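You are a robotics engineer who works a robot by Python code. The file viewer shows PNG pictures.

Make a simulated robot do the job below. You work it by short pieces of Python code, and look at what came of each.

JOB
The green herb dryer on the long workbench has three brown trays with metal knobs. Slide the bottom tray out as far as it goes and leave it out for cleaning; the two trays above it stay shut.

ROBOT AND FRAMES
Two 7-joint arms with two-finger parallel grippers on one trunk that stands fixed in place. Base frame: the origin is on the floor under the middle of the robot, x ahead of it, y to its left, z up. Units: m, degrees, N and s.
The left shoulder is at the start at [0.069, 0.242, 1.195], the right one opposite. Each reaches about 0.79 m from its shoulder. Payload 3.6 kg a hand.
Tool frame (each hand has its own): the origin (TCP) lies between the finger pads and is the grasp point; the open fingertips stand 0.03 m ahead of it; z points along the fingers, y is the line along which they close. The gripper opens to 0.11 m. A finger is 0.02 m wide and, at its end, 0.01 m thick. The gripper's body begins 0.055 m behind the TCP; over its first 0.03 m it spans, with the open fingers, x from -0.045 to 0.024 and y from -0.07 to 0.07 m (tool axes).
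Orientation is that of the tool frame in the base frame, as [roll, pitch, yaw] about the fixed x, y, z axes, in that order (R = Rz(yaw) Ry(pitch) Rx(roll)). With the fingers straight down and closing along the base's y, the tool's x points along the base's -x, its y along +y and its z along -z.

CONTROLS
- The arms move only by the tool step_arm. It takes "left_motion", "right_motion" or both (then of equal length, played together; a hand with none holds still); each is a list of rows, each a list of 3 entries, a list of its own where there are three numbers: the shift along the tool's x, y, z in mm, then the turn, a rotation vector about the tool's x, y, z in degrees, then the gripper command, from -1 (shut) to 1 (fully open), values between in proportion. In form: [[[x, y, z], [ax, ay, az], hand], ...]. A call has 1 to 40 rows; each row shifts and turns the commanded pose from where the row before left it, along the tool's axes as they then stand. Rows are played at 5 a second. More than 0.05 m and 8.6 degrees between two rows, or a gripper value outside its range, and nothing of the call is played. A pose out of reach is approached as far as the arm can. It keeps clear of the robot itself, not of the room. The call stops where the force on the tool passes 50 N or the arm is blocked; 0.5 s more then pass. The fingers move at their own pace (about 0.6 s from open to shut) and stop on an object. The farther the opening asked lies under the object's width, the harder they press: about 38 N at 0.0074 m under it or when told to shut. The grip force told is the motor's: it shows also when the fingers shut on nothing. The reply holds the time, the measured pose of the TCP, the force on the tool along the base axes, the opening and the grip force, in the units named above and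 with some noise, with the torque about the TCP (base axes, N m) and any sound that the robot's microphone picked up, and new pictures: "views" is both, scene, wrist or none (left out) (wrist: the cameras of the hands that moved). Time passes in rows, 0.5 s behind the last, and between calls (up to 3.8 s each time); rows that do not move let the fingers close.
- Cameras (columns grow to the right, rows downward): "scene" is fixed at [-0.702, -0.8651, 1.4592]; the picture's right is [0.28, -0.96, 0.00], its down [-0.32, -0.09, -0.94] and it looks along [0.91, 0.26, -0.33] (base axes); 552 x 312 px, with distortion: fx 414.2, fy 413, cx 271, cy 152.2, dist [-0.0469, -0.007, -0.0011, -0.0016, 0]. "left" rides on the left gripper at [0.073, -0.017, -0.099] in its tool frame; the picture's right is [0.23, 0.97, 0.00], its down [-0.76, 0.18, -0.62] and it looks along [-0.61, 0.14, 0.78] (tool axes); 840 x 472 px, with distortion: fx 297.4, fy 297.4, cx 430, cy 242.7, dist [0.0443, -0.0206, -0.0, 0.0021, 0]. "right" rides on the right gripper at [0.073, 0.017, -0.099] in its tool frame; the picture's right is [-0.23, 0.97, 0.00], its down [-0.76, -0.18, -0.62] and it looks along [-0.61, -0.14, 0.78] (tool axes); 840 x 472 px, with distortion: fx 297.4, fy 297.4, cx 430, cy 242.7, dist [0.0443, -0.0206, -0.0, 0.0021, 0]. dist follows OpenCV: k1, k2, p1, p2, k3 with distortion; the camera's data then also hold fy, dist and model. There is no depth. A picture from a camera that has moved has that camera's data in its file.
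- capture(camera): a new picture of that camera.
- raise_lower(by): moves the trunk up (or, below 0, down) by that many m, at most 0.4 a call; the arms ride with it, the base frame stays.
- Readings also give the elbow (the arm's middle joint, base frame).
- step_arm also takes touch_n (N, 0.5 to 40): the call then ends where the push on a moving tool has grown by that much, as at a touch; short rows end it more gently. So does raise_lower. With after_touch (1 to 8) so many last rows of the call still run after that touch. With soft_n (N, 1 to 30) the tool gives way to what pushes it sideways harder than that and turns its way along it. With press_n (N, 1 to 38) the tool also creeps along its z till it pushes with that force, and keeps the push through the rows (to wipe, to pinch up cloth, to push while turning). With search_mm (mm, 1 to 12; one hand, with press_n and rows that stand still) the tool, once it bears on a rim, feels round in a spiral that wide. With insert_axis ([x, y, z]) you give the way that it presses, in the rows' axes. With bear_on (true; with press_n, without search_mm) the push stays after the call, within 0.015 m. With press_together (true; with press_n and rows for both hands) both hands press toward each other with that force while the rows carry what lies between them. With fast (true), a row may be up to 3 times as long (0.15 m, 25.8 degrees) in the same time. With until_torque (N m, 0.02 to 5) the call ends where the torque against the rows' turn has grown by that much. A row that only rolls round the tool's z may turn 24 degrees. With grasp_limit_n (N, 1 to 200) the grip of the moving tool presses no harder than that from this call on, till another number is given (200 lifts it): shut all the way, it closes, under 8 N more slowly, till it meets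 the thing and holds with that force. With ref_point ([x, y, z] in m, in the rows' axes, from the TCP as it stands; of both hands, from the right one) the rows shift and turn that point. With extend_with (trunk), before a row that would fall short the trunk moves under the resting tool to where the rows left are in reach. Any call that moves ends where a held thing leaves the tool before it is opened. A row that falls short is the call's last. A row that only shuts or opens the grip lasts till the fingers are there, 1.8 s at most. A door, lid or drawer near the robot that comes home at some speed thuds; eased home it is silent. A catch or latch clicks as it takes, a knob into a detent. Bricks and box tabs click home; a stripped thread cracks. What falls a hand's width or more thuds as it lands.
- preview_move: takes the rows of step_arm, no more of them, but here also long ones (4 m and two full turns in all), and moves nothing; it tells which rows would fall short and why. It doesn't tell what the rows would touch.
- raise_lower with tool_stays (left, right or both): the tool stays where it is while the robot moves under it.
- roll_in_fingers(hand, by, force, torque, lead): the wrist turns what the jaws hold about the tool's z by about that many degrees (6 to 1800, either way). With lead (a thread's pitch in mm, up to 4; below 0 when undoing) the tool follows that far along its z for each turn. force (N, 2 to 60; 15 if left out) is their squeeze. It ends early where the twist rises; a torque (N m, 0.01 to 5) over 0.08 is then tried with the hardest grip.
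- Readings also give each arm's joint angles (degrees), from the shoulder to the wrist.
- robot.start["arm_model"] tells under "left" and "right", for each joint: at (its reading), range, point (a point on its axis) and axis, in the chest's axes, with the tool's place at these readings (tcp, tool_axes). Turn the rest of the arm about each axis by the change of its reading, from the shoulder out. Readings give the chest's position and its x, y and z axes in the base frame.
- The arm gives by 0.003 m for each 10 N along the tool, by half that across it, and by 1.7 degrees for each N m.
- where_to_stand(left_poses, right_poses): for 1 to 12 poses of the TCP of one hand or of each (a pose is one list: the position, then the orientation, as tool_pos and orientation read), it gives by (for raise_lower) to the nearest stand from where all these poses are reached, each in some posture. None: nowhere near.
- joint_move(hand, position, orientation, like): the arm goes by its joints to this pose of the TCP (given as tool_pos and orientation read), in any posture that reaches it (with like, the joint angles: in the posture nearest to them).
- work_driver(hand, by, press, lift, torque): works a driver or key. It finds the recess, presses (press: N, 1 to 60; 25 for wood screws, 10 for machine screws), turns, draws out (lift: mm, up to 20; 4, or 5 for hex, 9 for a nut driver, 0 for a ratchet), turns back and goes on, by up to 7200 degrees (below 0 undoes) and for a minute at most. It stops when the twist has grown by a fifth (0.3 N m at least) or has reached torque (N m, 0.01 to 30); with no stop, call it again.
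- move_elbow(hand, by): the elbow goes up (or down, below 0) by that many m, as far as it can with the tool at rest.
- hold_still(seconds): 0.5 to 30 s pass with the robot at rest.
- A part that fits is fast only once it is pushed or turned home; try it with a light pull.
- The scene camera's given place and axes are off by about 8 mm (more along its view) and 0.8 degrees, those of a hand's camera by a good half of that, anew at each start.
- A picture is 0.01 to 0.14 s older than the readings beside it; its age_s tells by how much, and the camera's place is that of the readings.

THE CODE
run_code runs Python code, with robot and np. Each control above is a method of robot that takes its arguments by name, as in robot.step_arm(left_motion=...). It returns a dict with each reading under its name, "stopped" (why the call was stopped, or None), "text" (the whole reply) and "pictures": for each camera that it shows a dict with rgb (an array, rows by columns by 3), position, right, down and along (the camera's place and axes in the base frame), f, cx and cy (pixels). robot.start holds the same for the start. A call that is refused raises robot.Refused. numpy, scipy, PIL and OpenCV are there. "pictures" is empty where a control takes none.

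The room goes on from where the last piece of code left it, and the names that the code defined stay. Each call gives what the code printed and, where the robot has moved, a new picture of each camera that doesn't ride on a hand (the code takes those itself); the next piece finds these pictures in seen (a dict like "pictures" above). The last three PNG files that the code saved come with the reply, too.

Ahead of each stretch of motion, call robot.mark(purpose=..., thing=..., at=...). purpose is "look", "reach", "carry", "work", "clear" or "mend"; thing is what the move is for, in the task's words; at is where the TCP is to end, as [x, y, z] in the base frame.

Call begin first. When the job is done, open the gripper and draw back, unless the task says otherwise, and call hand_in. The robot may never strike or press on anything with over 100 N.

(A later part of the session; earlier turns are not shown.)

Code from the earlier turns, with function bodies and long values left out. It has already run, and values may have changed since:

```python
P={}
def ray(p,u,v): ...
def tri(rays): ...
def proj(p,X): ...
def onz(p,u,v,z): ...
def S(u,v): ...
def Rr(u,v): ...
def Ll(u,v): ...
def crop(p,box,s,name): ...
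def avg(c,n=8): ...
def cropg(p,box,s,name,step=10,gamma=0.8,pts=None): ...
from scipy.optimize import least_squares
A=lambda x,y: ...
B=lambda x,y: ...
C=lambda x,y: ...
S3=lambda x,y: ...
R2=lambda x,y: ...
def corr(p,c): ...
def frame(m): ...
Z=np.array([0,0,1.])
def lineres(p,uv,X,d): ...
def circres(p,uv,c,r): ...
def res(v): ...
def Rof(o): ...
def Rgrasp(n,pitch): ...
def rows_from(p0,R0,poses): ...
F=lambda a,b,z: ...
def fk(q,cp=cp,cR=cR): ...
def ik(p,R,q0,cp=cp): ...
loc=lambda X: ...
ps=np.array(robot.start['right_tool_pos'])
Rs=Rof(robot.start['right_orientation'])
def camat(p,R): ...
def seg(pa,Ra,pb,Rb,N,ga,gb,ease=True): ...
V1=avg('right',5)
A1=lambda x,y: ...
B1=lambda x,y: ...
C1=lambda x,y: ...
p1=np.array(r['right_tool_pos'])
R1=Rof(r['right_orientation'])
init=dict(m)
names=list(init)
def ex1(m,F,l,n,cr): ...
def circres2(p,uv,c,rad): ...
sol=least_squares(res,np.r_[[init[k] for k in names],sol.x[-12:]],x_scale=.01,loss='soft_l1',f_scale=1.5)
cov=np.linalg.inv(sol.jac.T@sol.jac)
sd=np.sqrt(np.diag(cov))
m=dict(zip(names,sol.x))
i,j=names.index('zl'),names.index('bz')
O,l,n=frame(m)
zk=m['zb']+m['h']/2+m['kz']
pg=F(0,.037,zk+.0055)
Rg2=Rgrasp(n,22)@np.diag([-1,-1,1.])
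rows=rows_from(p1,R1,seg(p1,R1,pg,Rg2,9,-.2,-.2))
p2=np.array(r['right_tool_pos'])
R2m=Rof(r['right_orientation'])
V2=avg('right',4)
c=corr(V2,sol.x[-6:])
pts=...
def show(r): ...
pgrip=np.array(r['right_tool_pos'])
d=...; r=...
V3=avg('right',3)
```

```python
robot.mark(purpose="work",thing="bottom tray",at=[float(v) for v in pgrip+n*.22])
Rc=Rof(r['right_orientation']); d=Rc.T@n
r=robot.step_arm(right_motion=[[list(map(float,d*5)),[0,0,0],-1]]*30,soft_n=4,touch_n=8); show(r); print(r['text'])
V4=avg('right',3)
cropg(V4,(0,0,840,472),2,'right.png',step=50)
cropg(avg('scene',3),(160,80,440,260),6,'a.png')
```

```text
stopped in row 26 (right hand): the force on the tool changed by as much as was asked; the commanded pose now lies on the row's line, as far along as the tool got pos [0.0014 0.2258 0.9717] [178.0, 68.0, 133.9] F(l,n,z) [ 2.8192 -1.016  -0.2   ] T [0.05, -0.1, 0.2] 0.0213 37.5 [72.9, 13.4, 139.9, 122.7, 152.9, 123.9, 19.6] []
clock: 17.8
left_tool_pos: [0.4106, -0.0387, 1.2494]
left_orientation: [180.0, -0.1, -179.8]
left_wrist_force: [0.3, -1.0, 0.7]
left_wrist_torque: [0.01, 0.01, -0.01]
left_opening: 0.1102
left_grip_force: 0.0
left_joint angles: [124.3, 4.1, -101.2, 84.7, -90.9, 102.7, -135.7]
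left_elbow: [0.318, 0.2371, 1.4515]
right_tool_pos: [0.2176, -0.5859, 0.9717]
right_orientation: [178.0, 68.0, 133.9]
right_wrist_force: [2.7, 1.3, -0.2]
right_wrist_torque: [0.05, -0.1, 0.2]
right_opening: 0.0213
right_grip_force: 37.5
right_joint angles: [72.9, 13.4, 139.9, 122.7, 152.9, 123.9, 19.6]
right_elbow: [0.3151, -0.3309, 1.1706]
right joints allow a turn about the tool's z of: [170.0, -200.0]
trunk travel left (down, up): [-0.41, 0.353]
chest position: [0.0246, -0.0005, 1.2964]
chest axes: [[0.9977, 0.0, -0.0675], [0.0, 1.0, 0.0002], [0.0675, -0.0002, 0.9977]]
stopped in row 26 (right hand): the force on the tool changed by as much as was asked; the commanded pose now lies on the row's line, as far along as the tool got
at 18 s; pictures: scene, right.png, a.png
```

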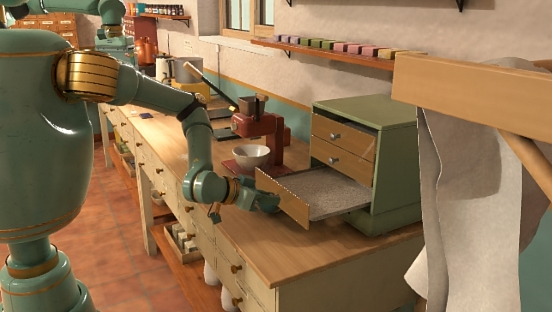

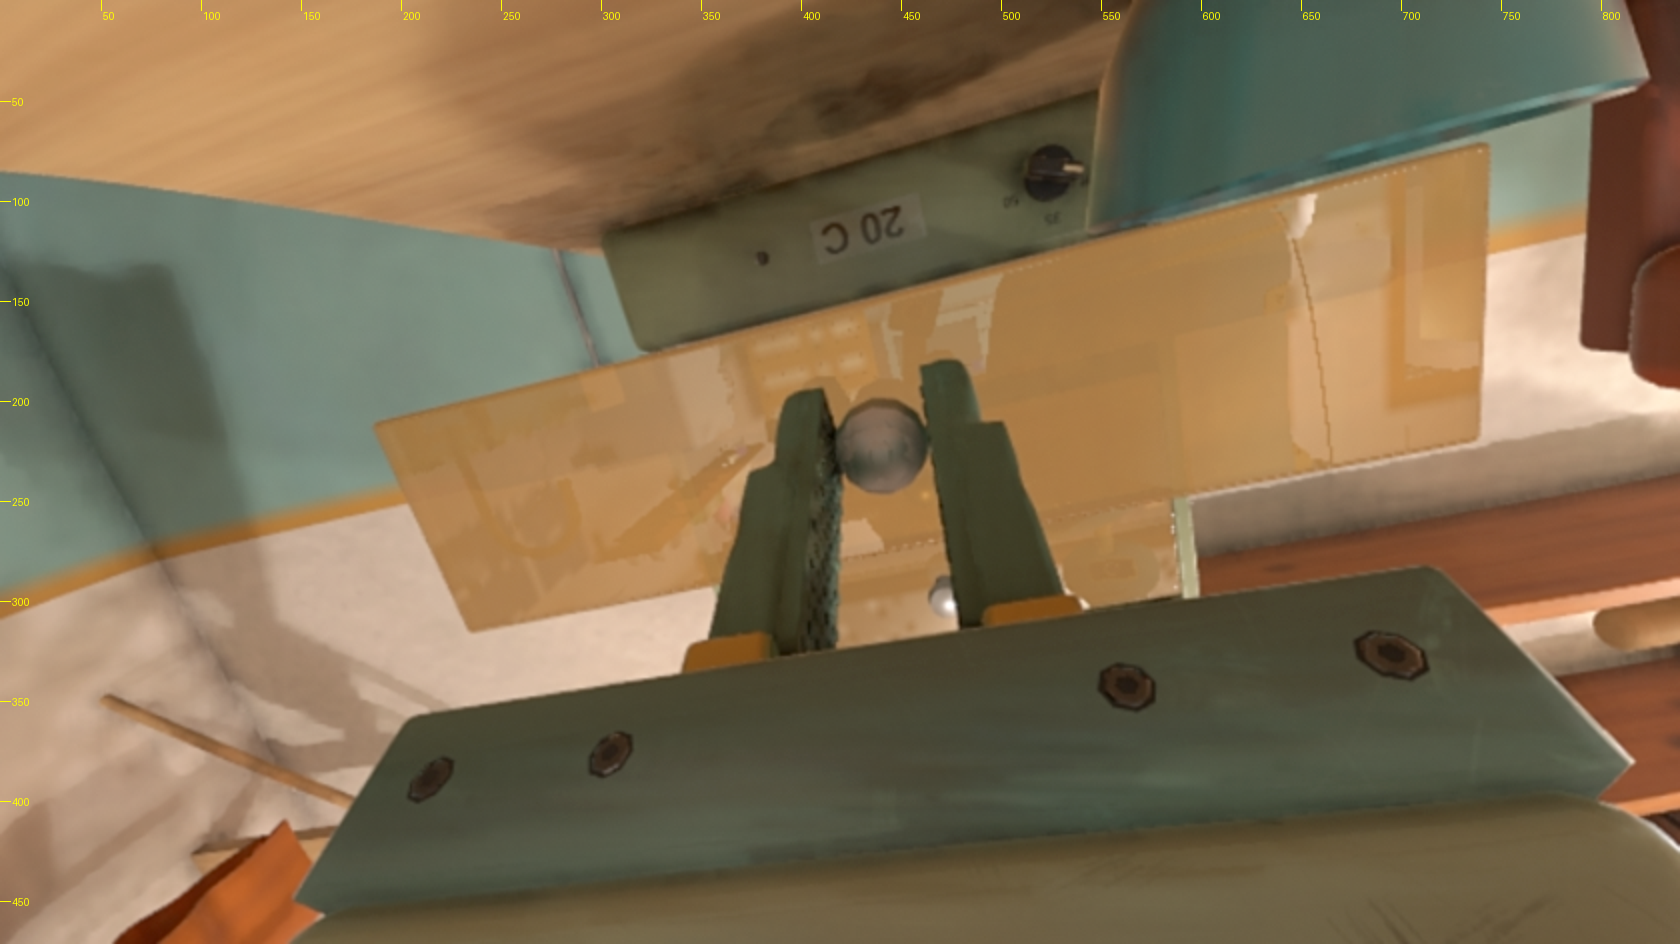

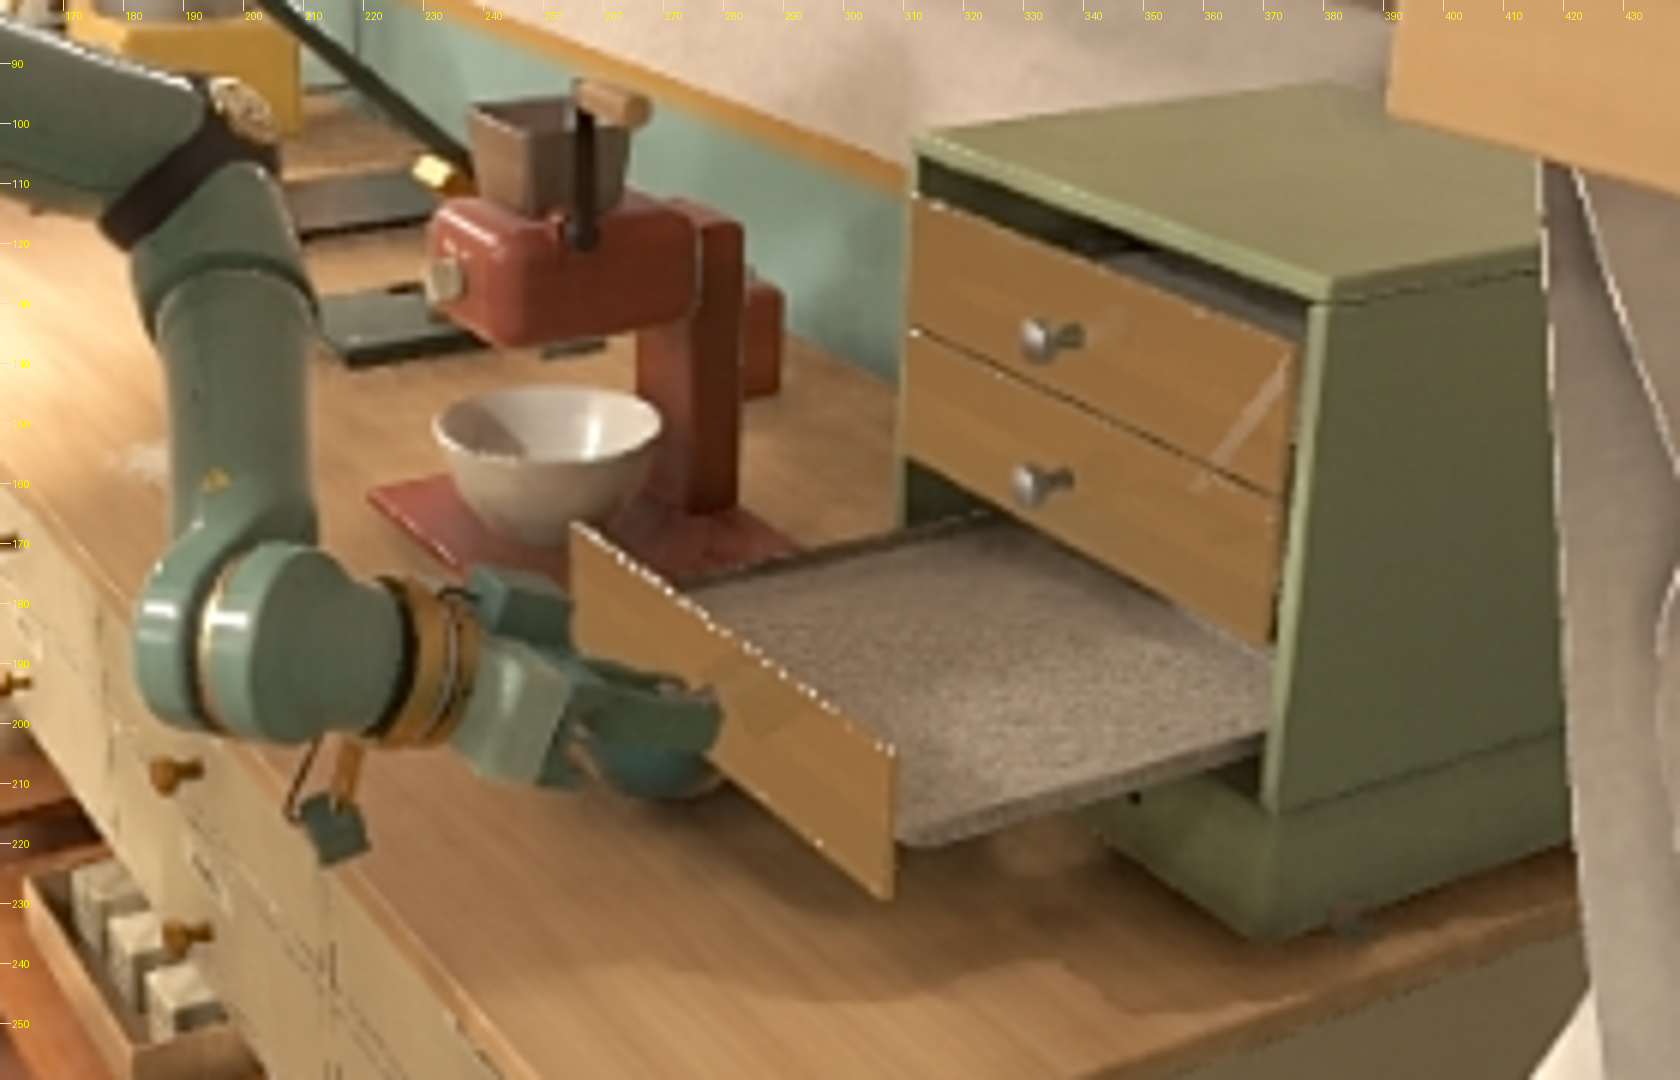

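```python
pend=np.array(r['right_tool_pos'])
robot.mark(purpose="work",thing="bottom tray",at=[float(v) for v in pend+n*.004])
Rc=Rof(r['right_orientation']); d=Rc.T@n
r=robot.step_arm(right_motion=[[list(map(float,d*1.5)),[0,0,0],-1]]*3+[[[0,0,0],[0,0,0],-1]]*2,touch_n=20); show(r)
V5=avg('right',3)
c=corr(V5,sol.x[-6:])
t=np.linspace(0,2*np.pi,24)
pts=proj(c,[F(m['dl'],m['nb'],m['zd']),F(m['w'],.19,m['zl']),F(-m['w'],.19,m['zl'])]+[F(m['bl']+m['br']*np.cos(a),m['bn']+m['br']*np.sin(a),m['bz']) for a in t])
cropg(V5,(0,0,840,472),2,'right.png',step=50,pts=pts)
```

```text
None pos [0.0014 0.2258 0.9717] [177.8, 68.2, 133.9] F(l,n,z) [ 0.3393 -9.1959  0.1   ] T [0.03, -0.07, 0.03] 0.0213 38.4 [72.8, 13.3, 139.9, 123.0, 153.0, 124.3, 19.6] []
at 19 s; pictures: scene, right.png
```

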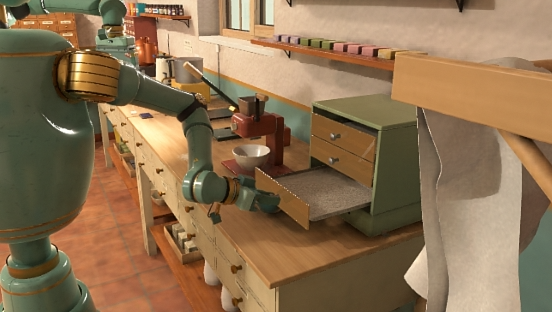

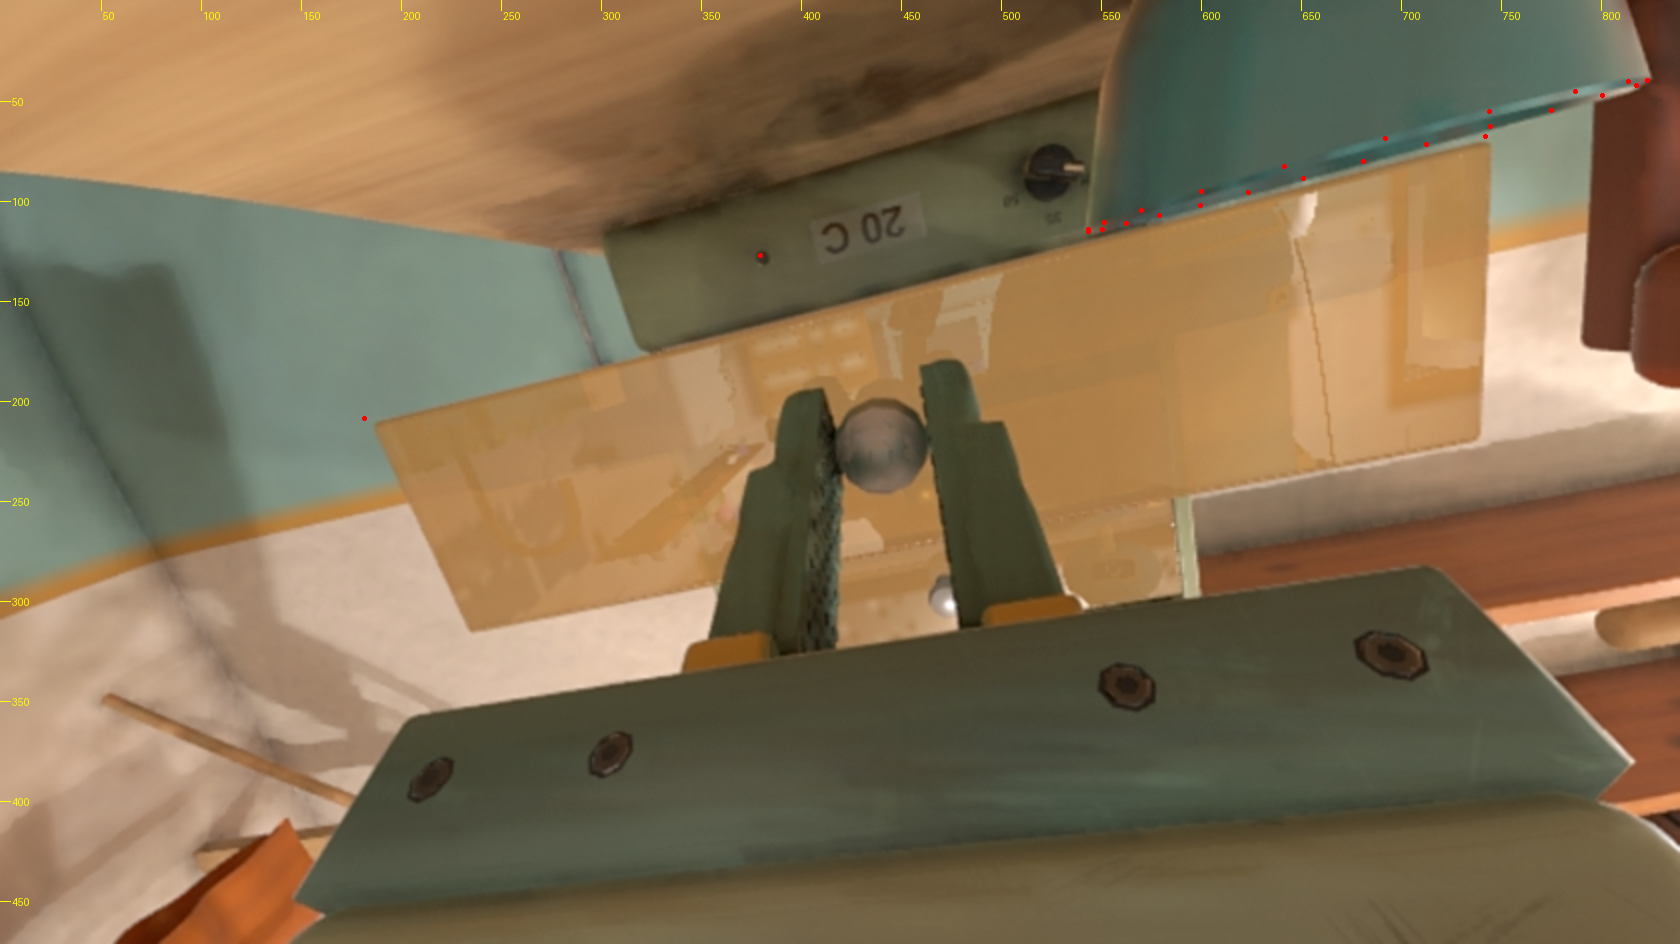

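```python
pc=np.array(r['right_tool_pos']);Rc=Rof(r['right_orientation'])
pb=pc+n*.095+Z*.035
rows=rows_from(pc,Rc,[(pc,Rc,-.1)]+seg(pc,Rc,pb,Rc,7,.1,1))
pv=robot.preview_move(right_motion=rows)['text']; print(pv)
if 'every row' in pv:
    robot.mark(purpose="clear",thing="bottom tray",at=[float(v) for v in pb])
    r=robot.step_arm(right_motion=rows); show(r)
V6=avg('right',3); c=corr(V6,sol.x[-6:])
X=[F(m['dl'],m['nb'],m['zd']),F(m['w'],.19,m['zl']),F(-m['w'],.19,m['zl']),F(0,.19+m['kn'],zk),F(0,m['kn'],zk+m['h']),F(0,m['kn'],zk+2*m['h'])]
cropg(V6,(0,0,840,472),2,'right.png',step=50,pts=proj(c,X))
cropg(avg('scene',3),(160,80,440,260),6,'a.png',pts=proj(corr(P['scene'],sol.x[-12:-6]),X))
```

```text
every row is in reach
None pos [0.0029 0.3277 1.0065] [177.3, 67.9, 133.4] F(l,n,z) [-0.1388  0.2841 -0.6   ] T [-0.02, 0.0, -0.03] 0.11 0.0 [58.0, 2.6, 142.8, 139.0, 153.6, 150.6, 20.6] []
at 22 s; pictures: scene, right.png, a.png
```

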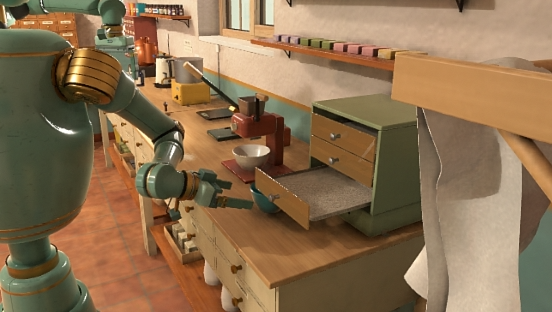

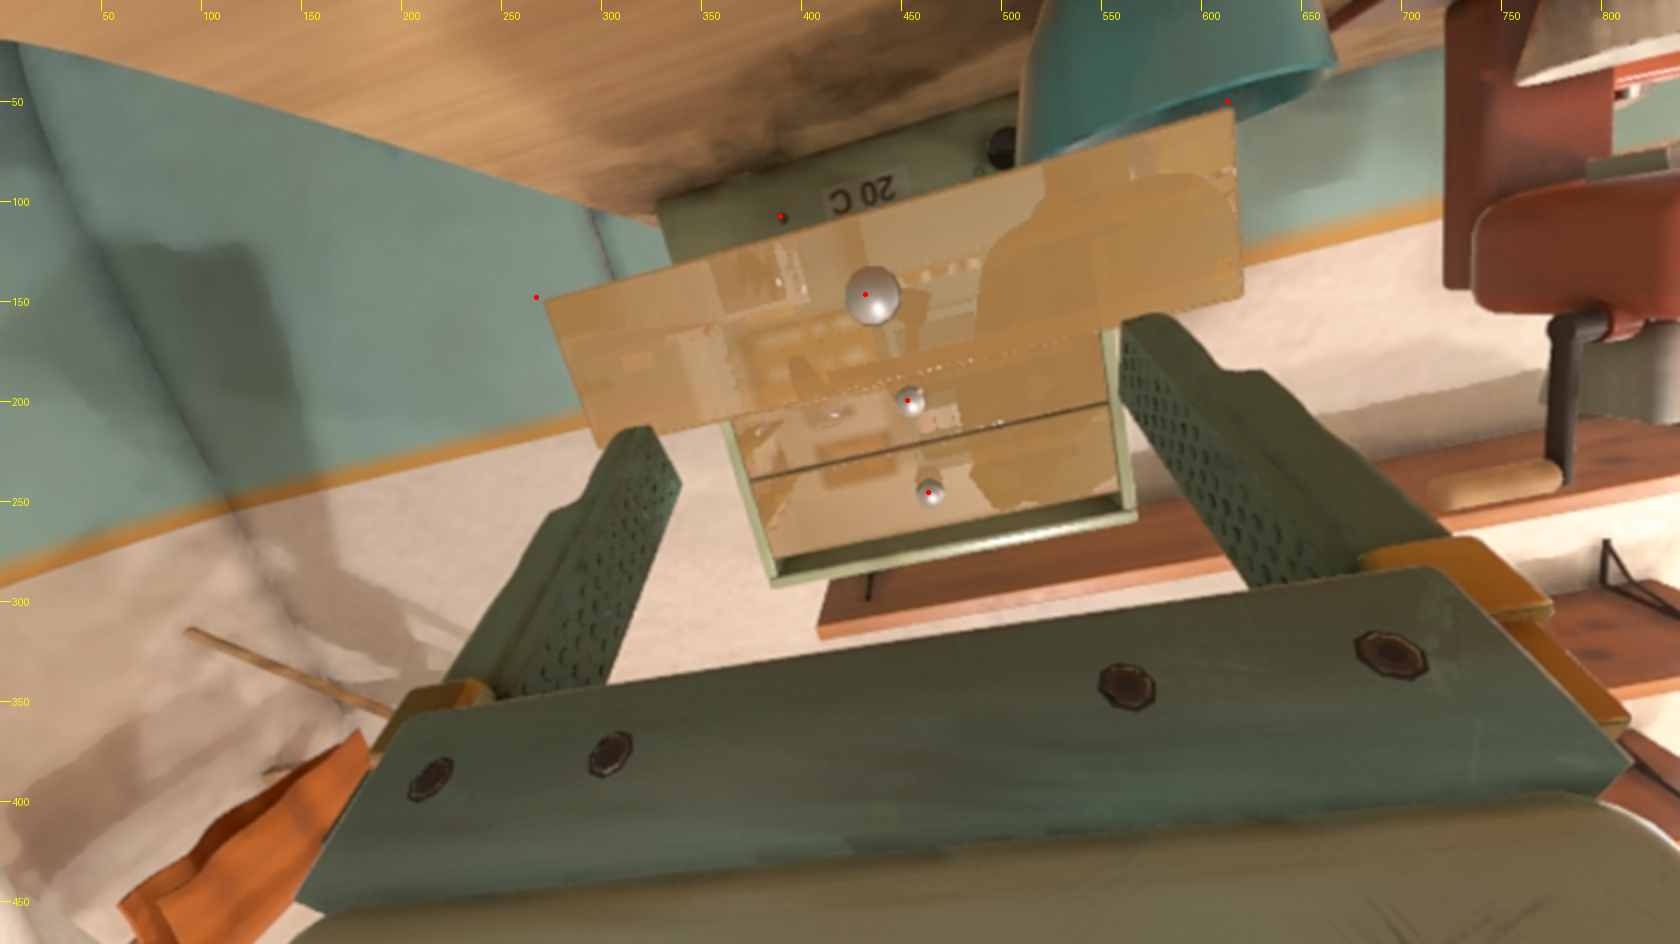

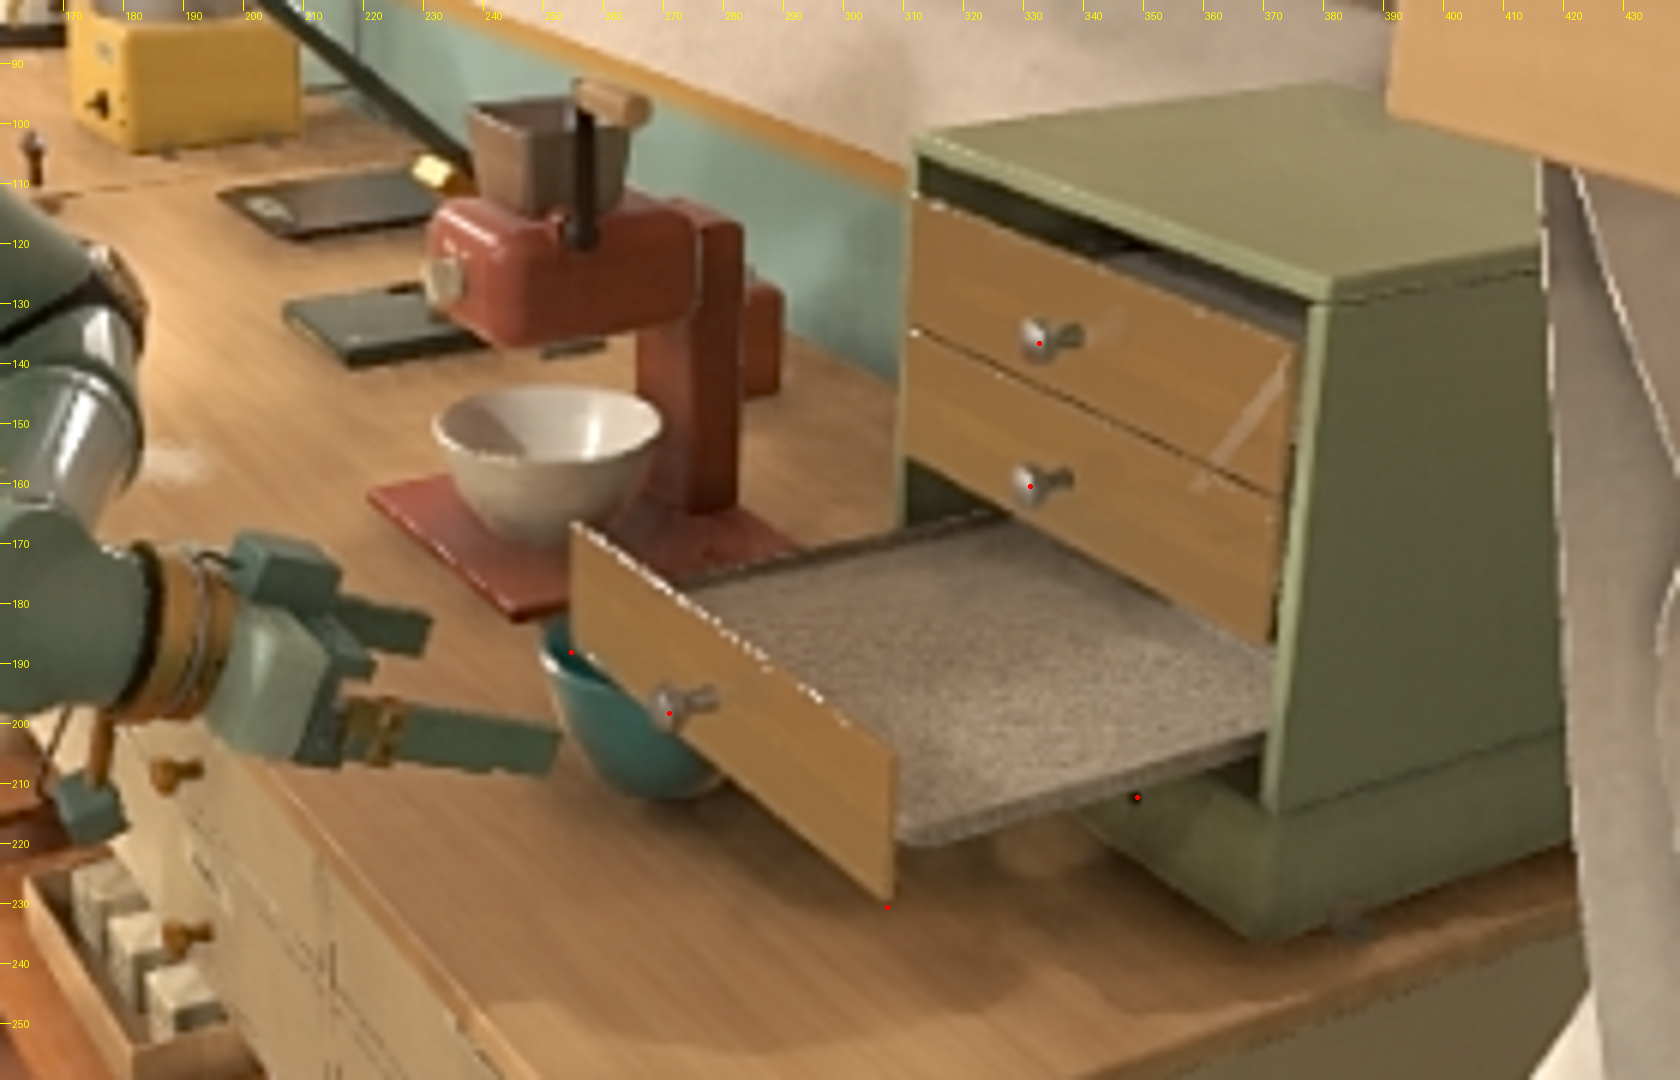

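Request:
hand_in()

```text
Handed in.
```

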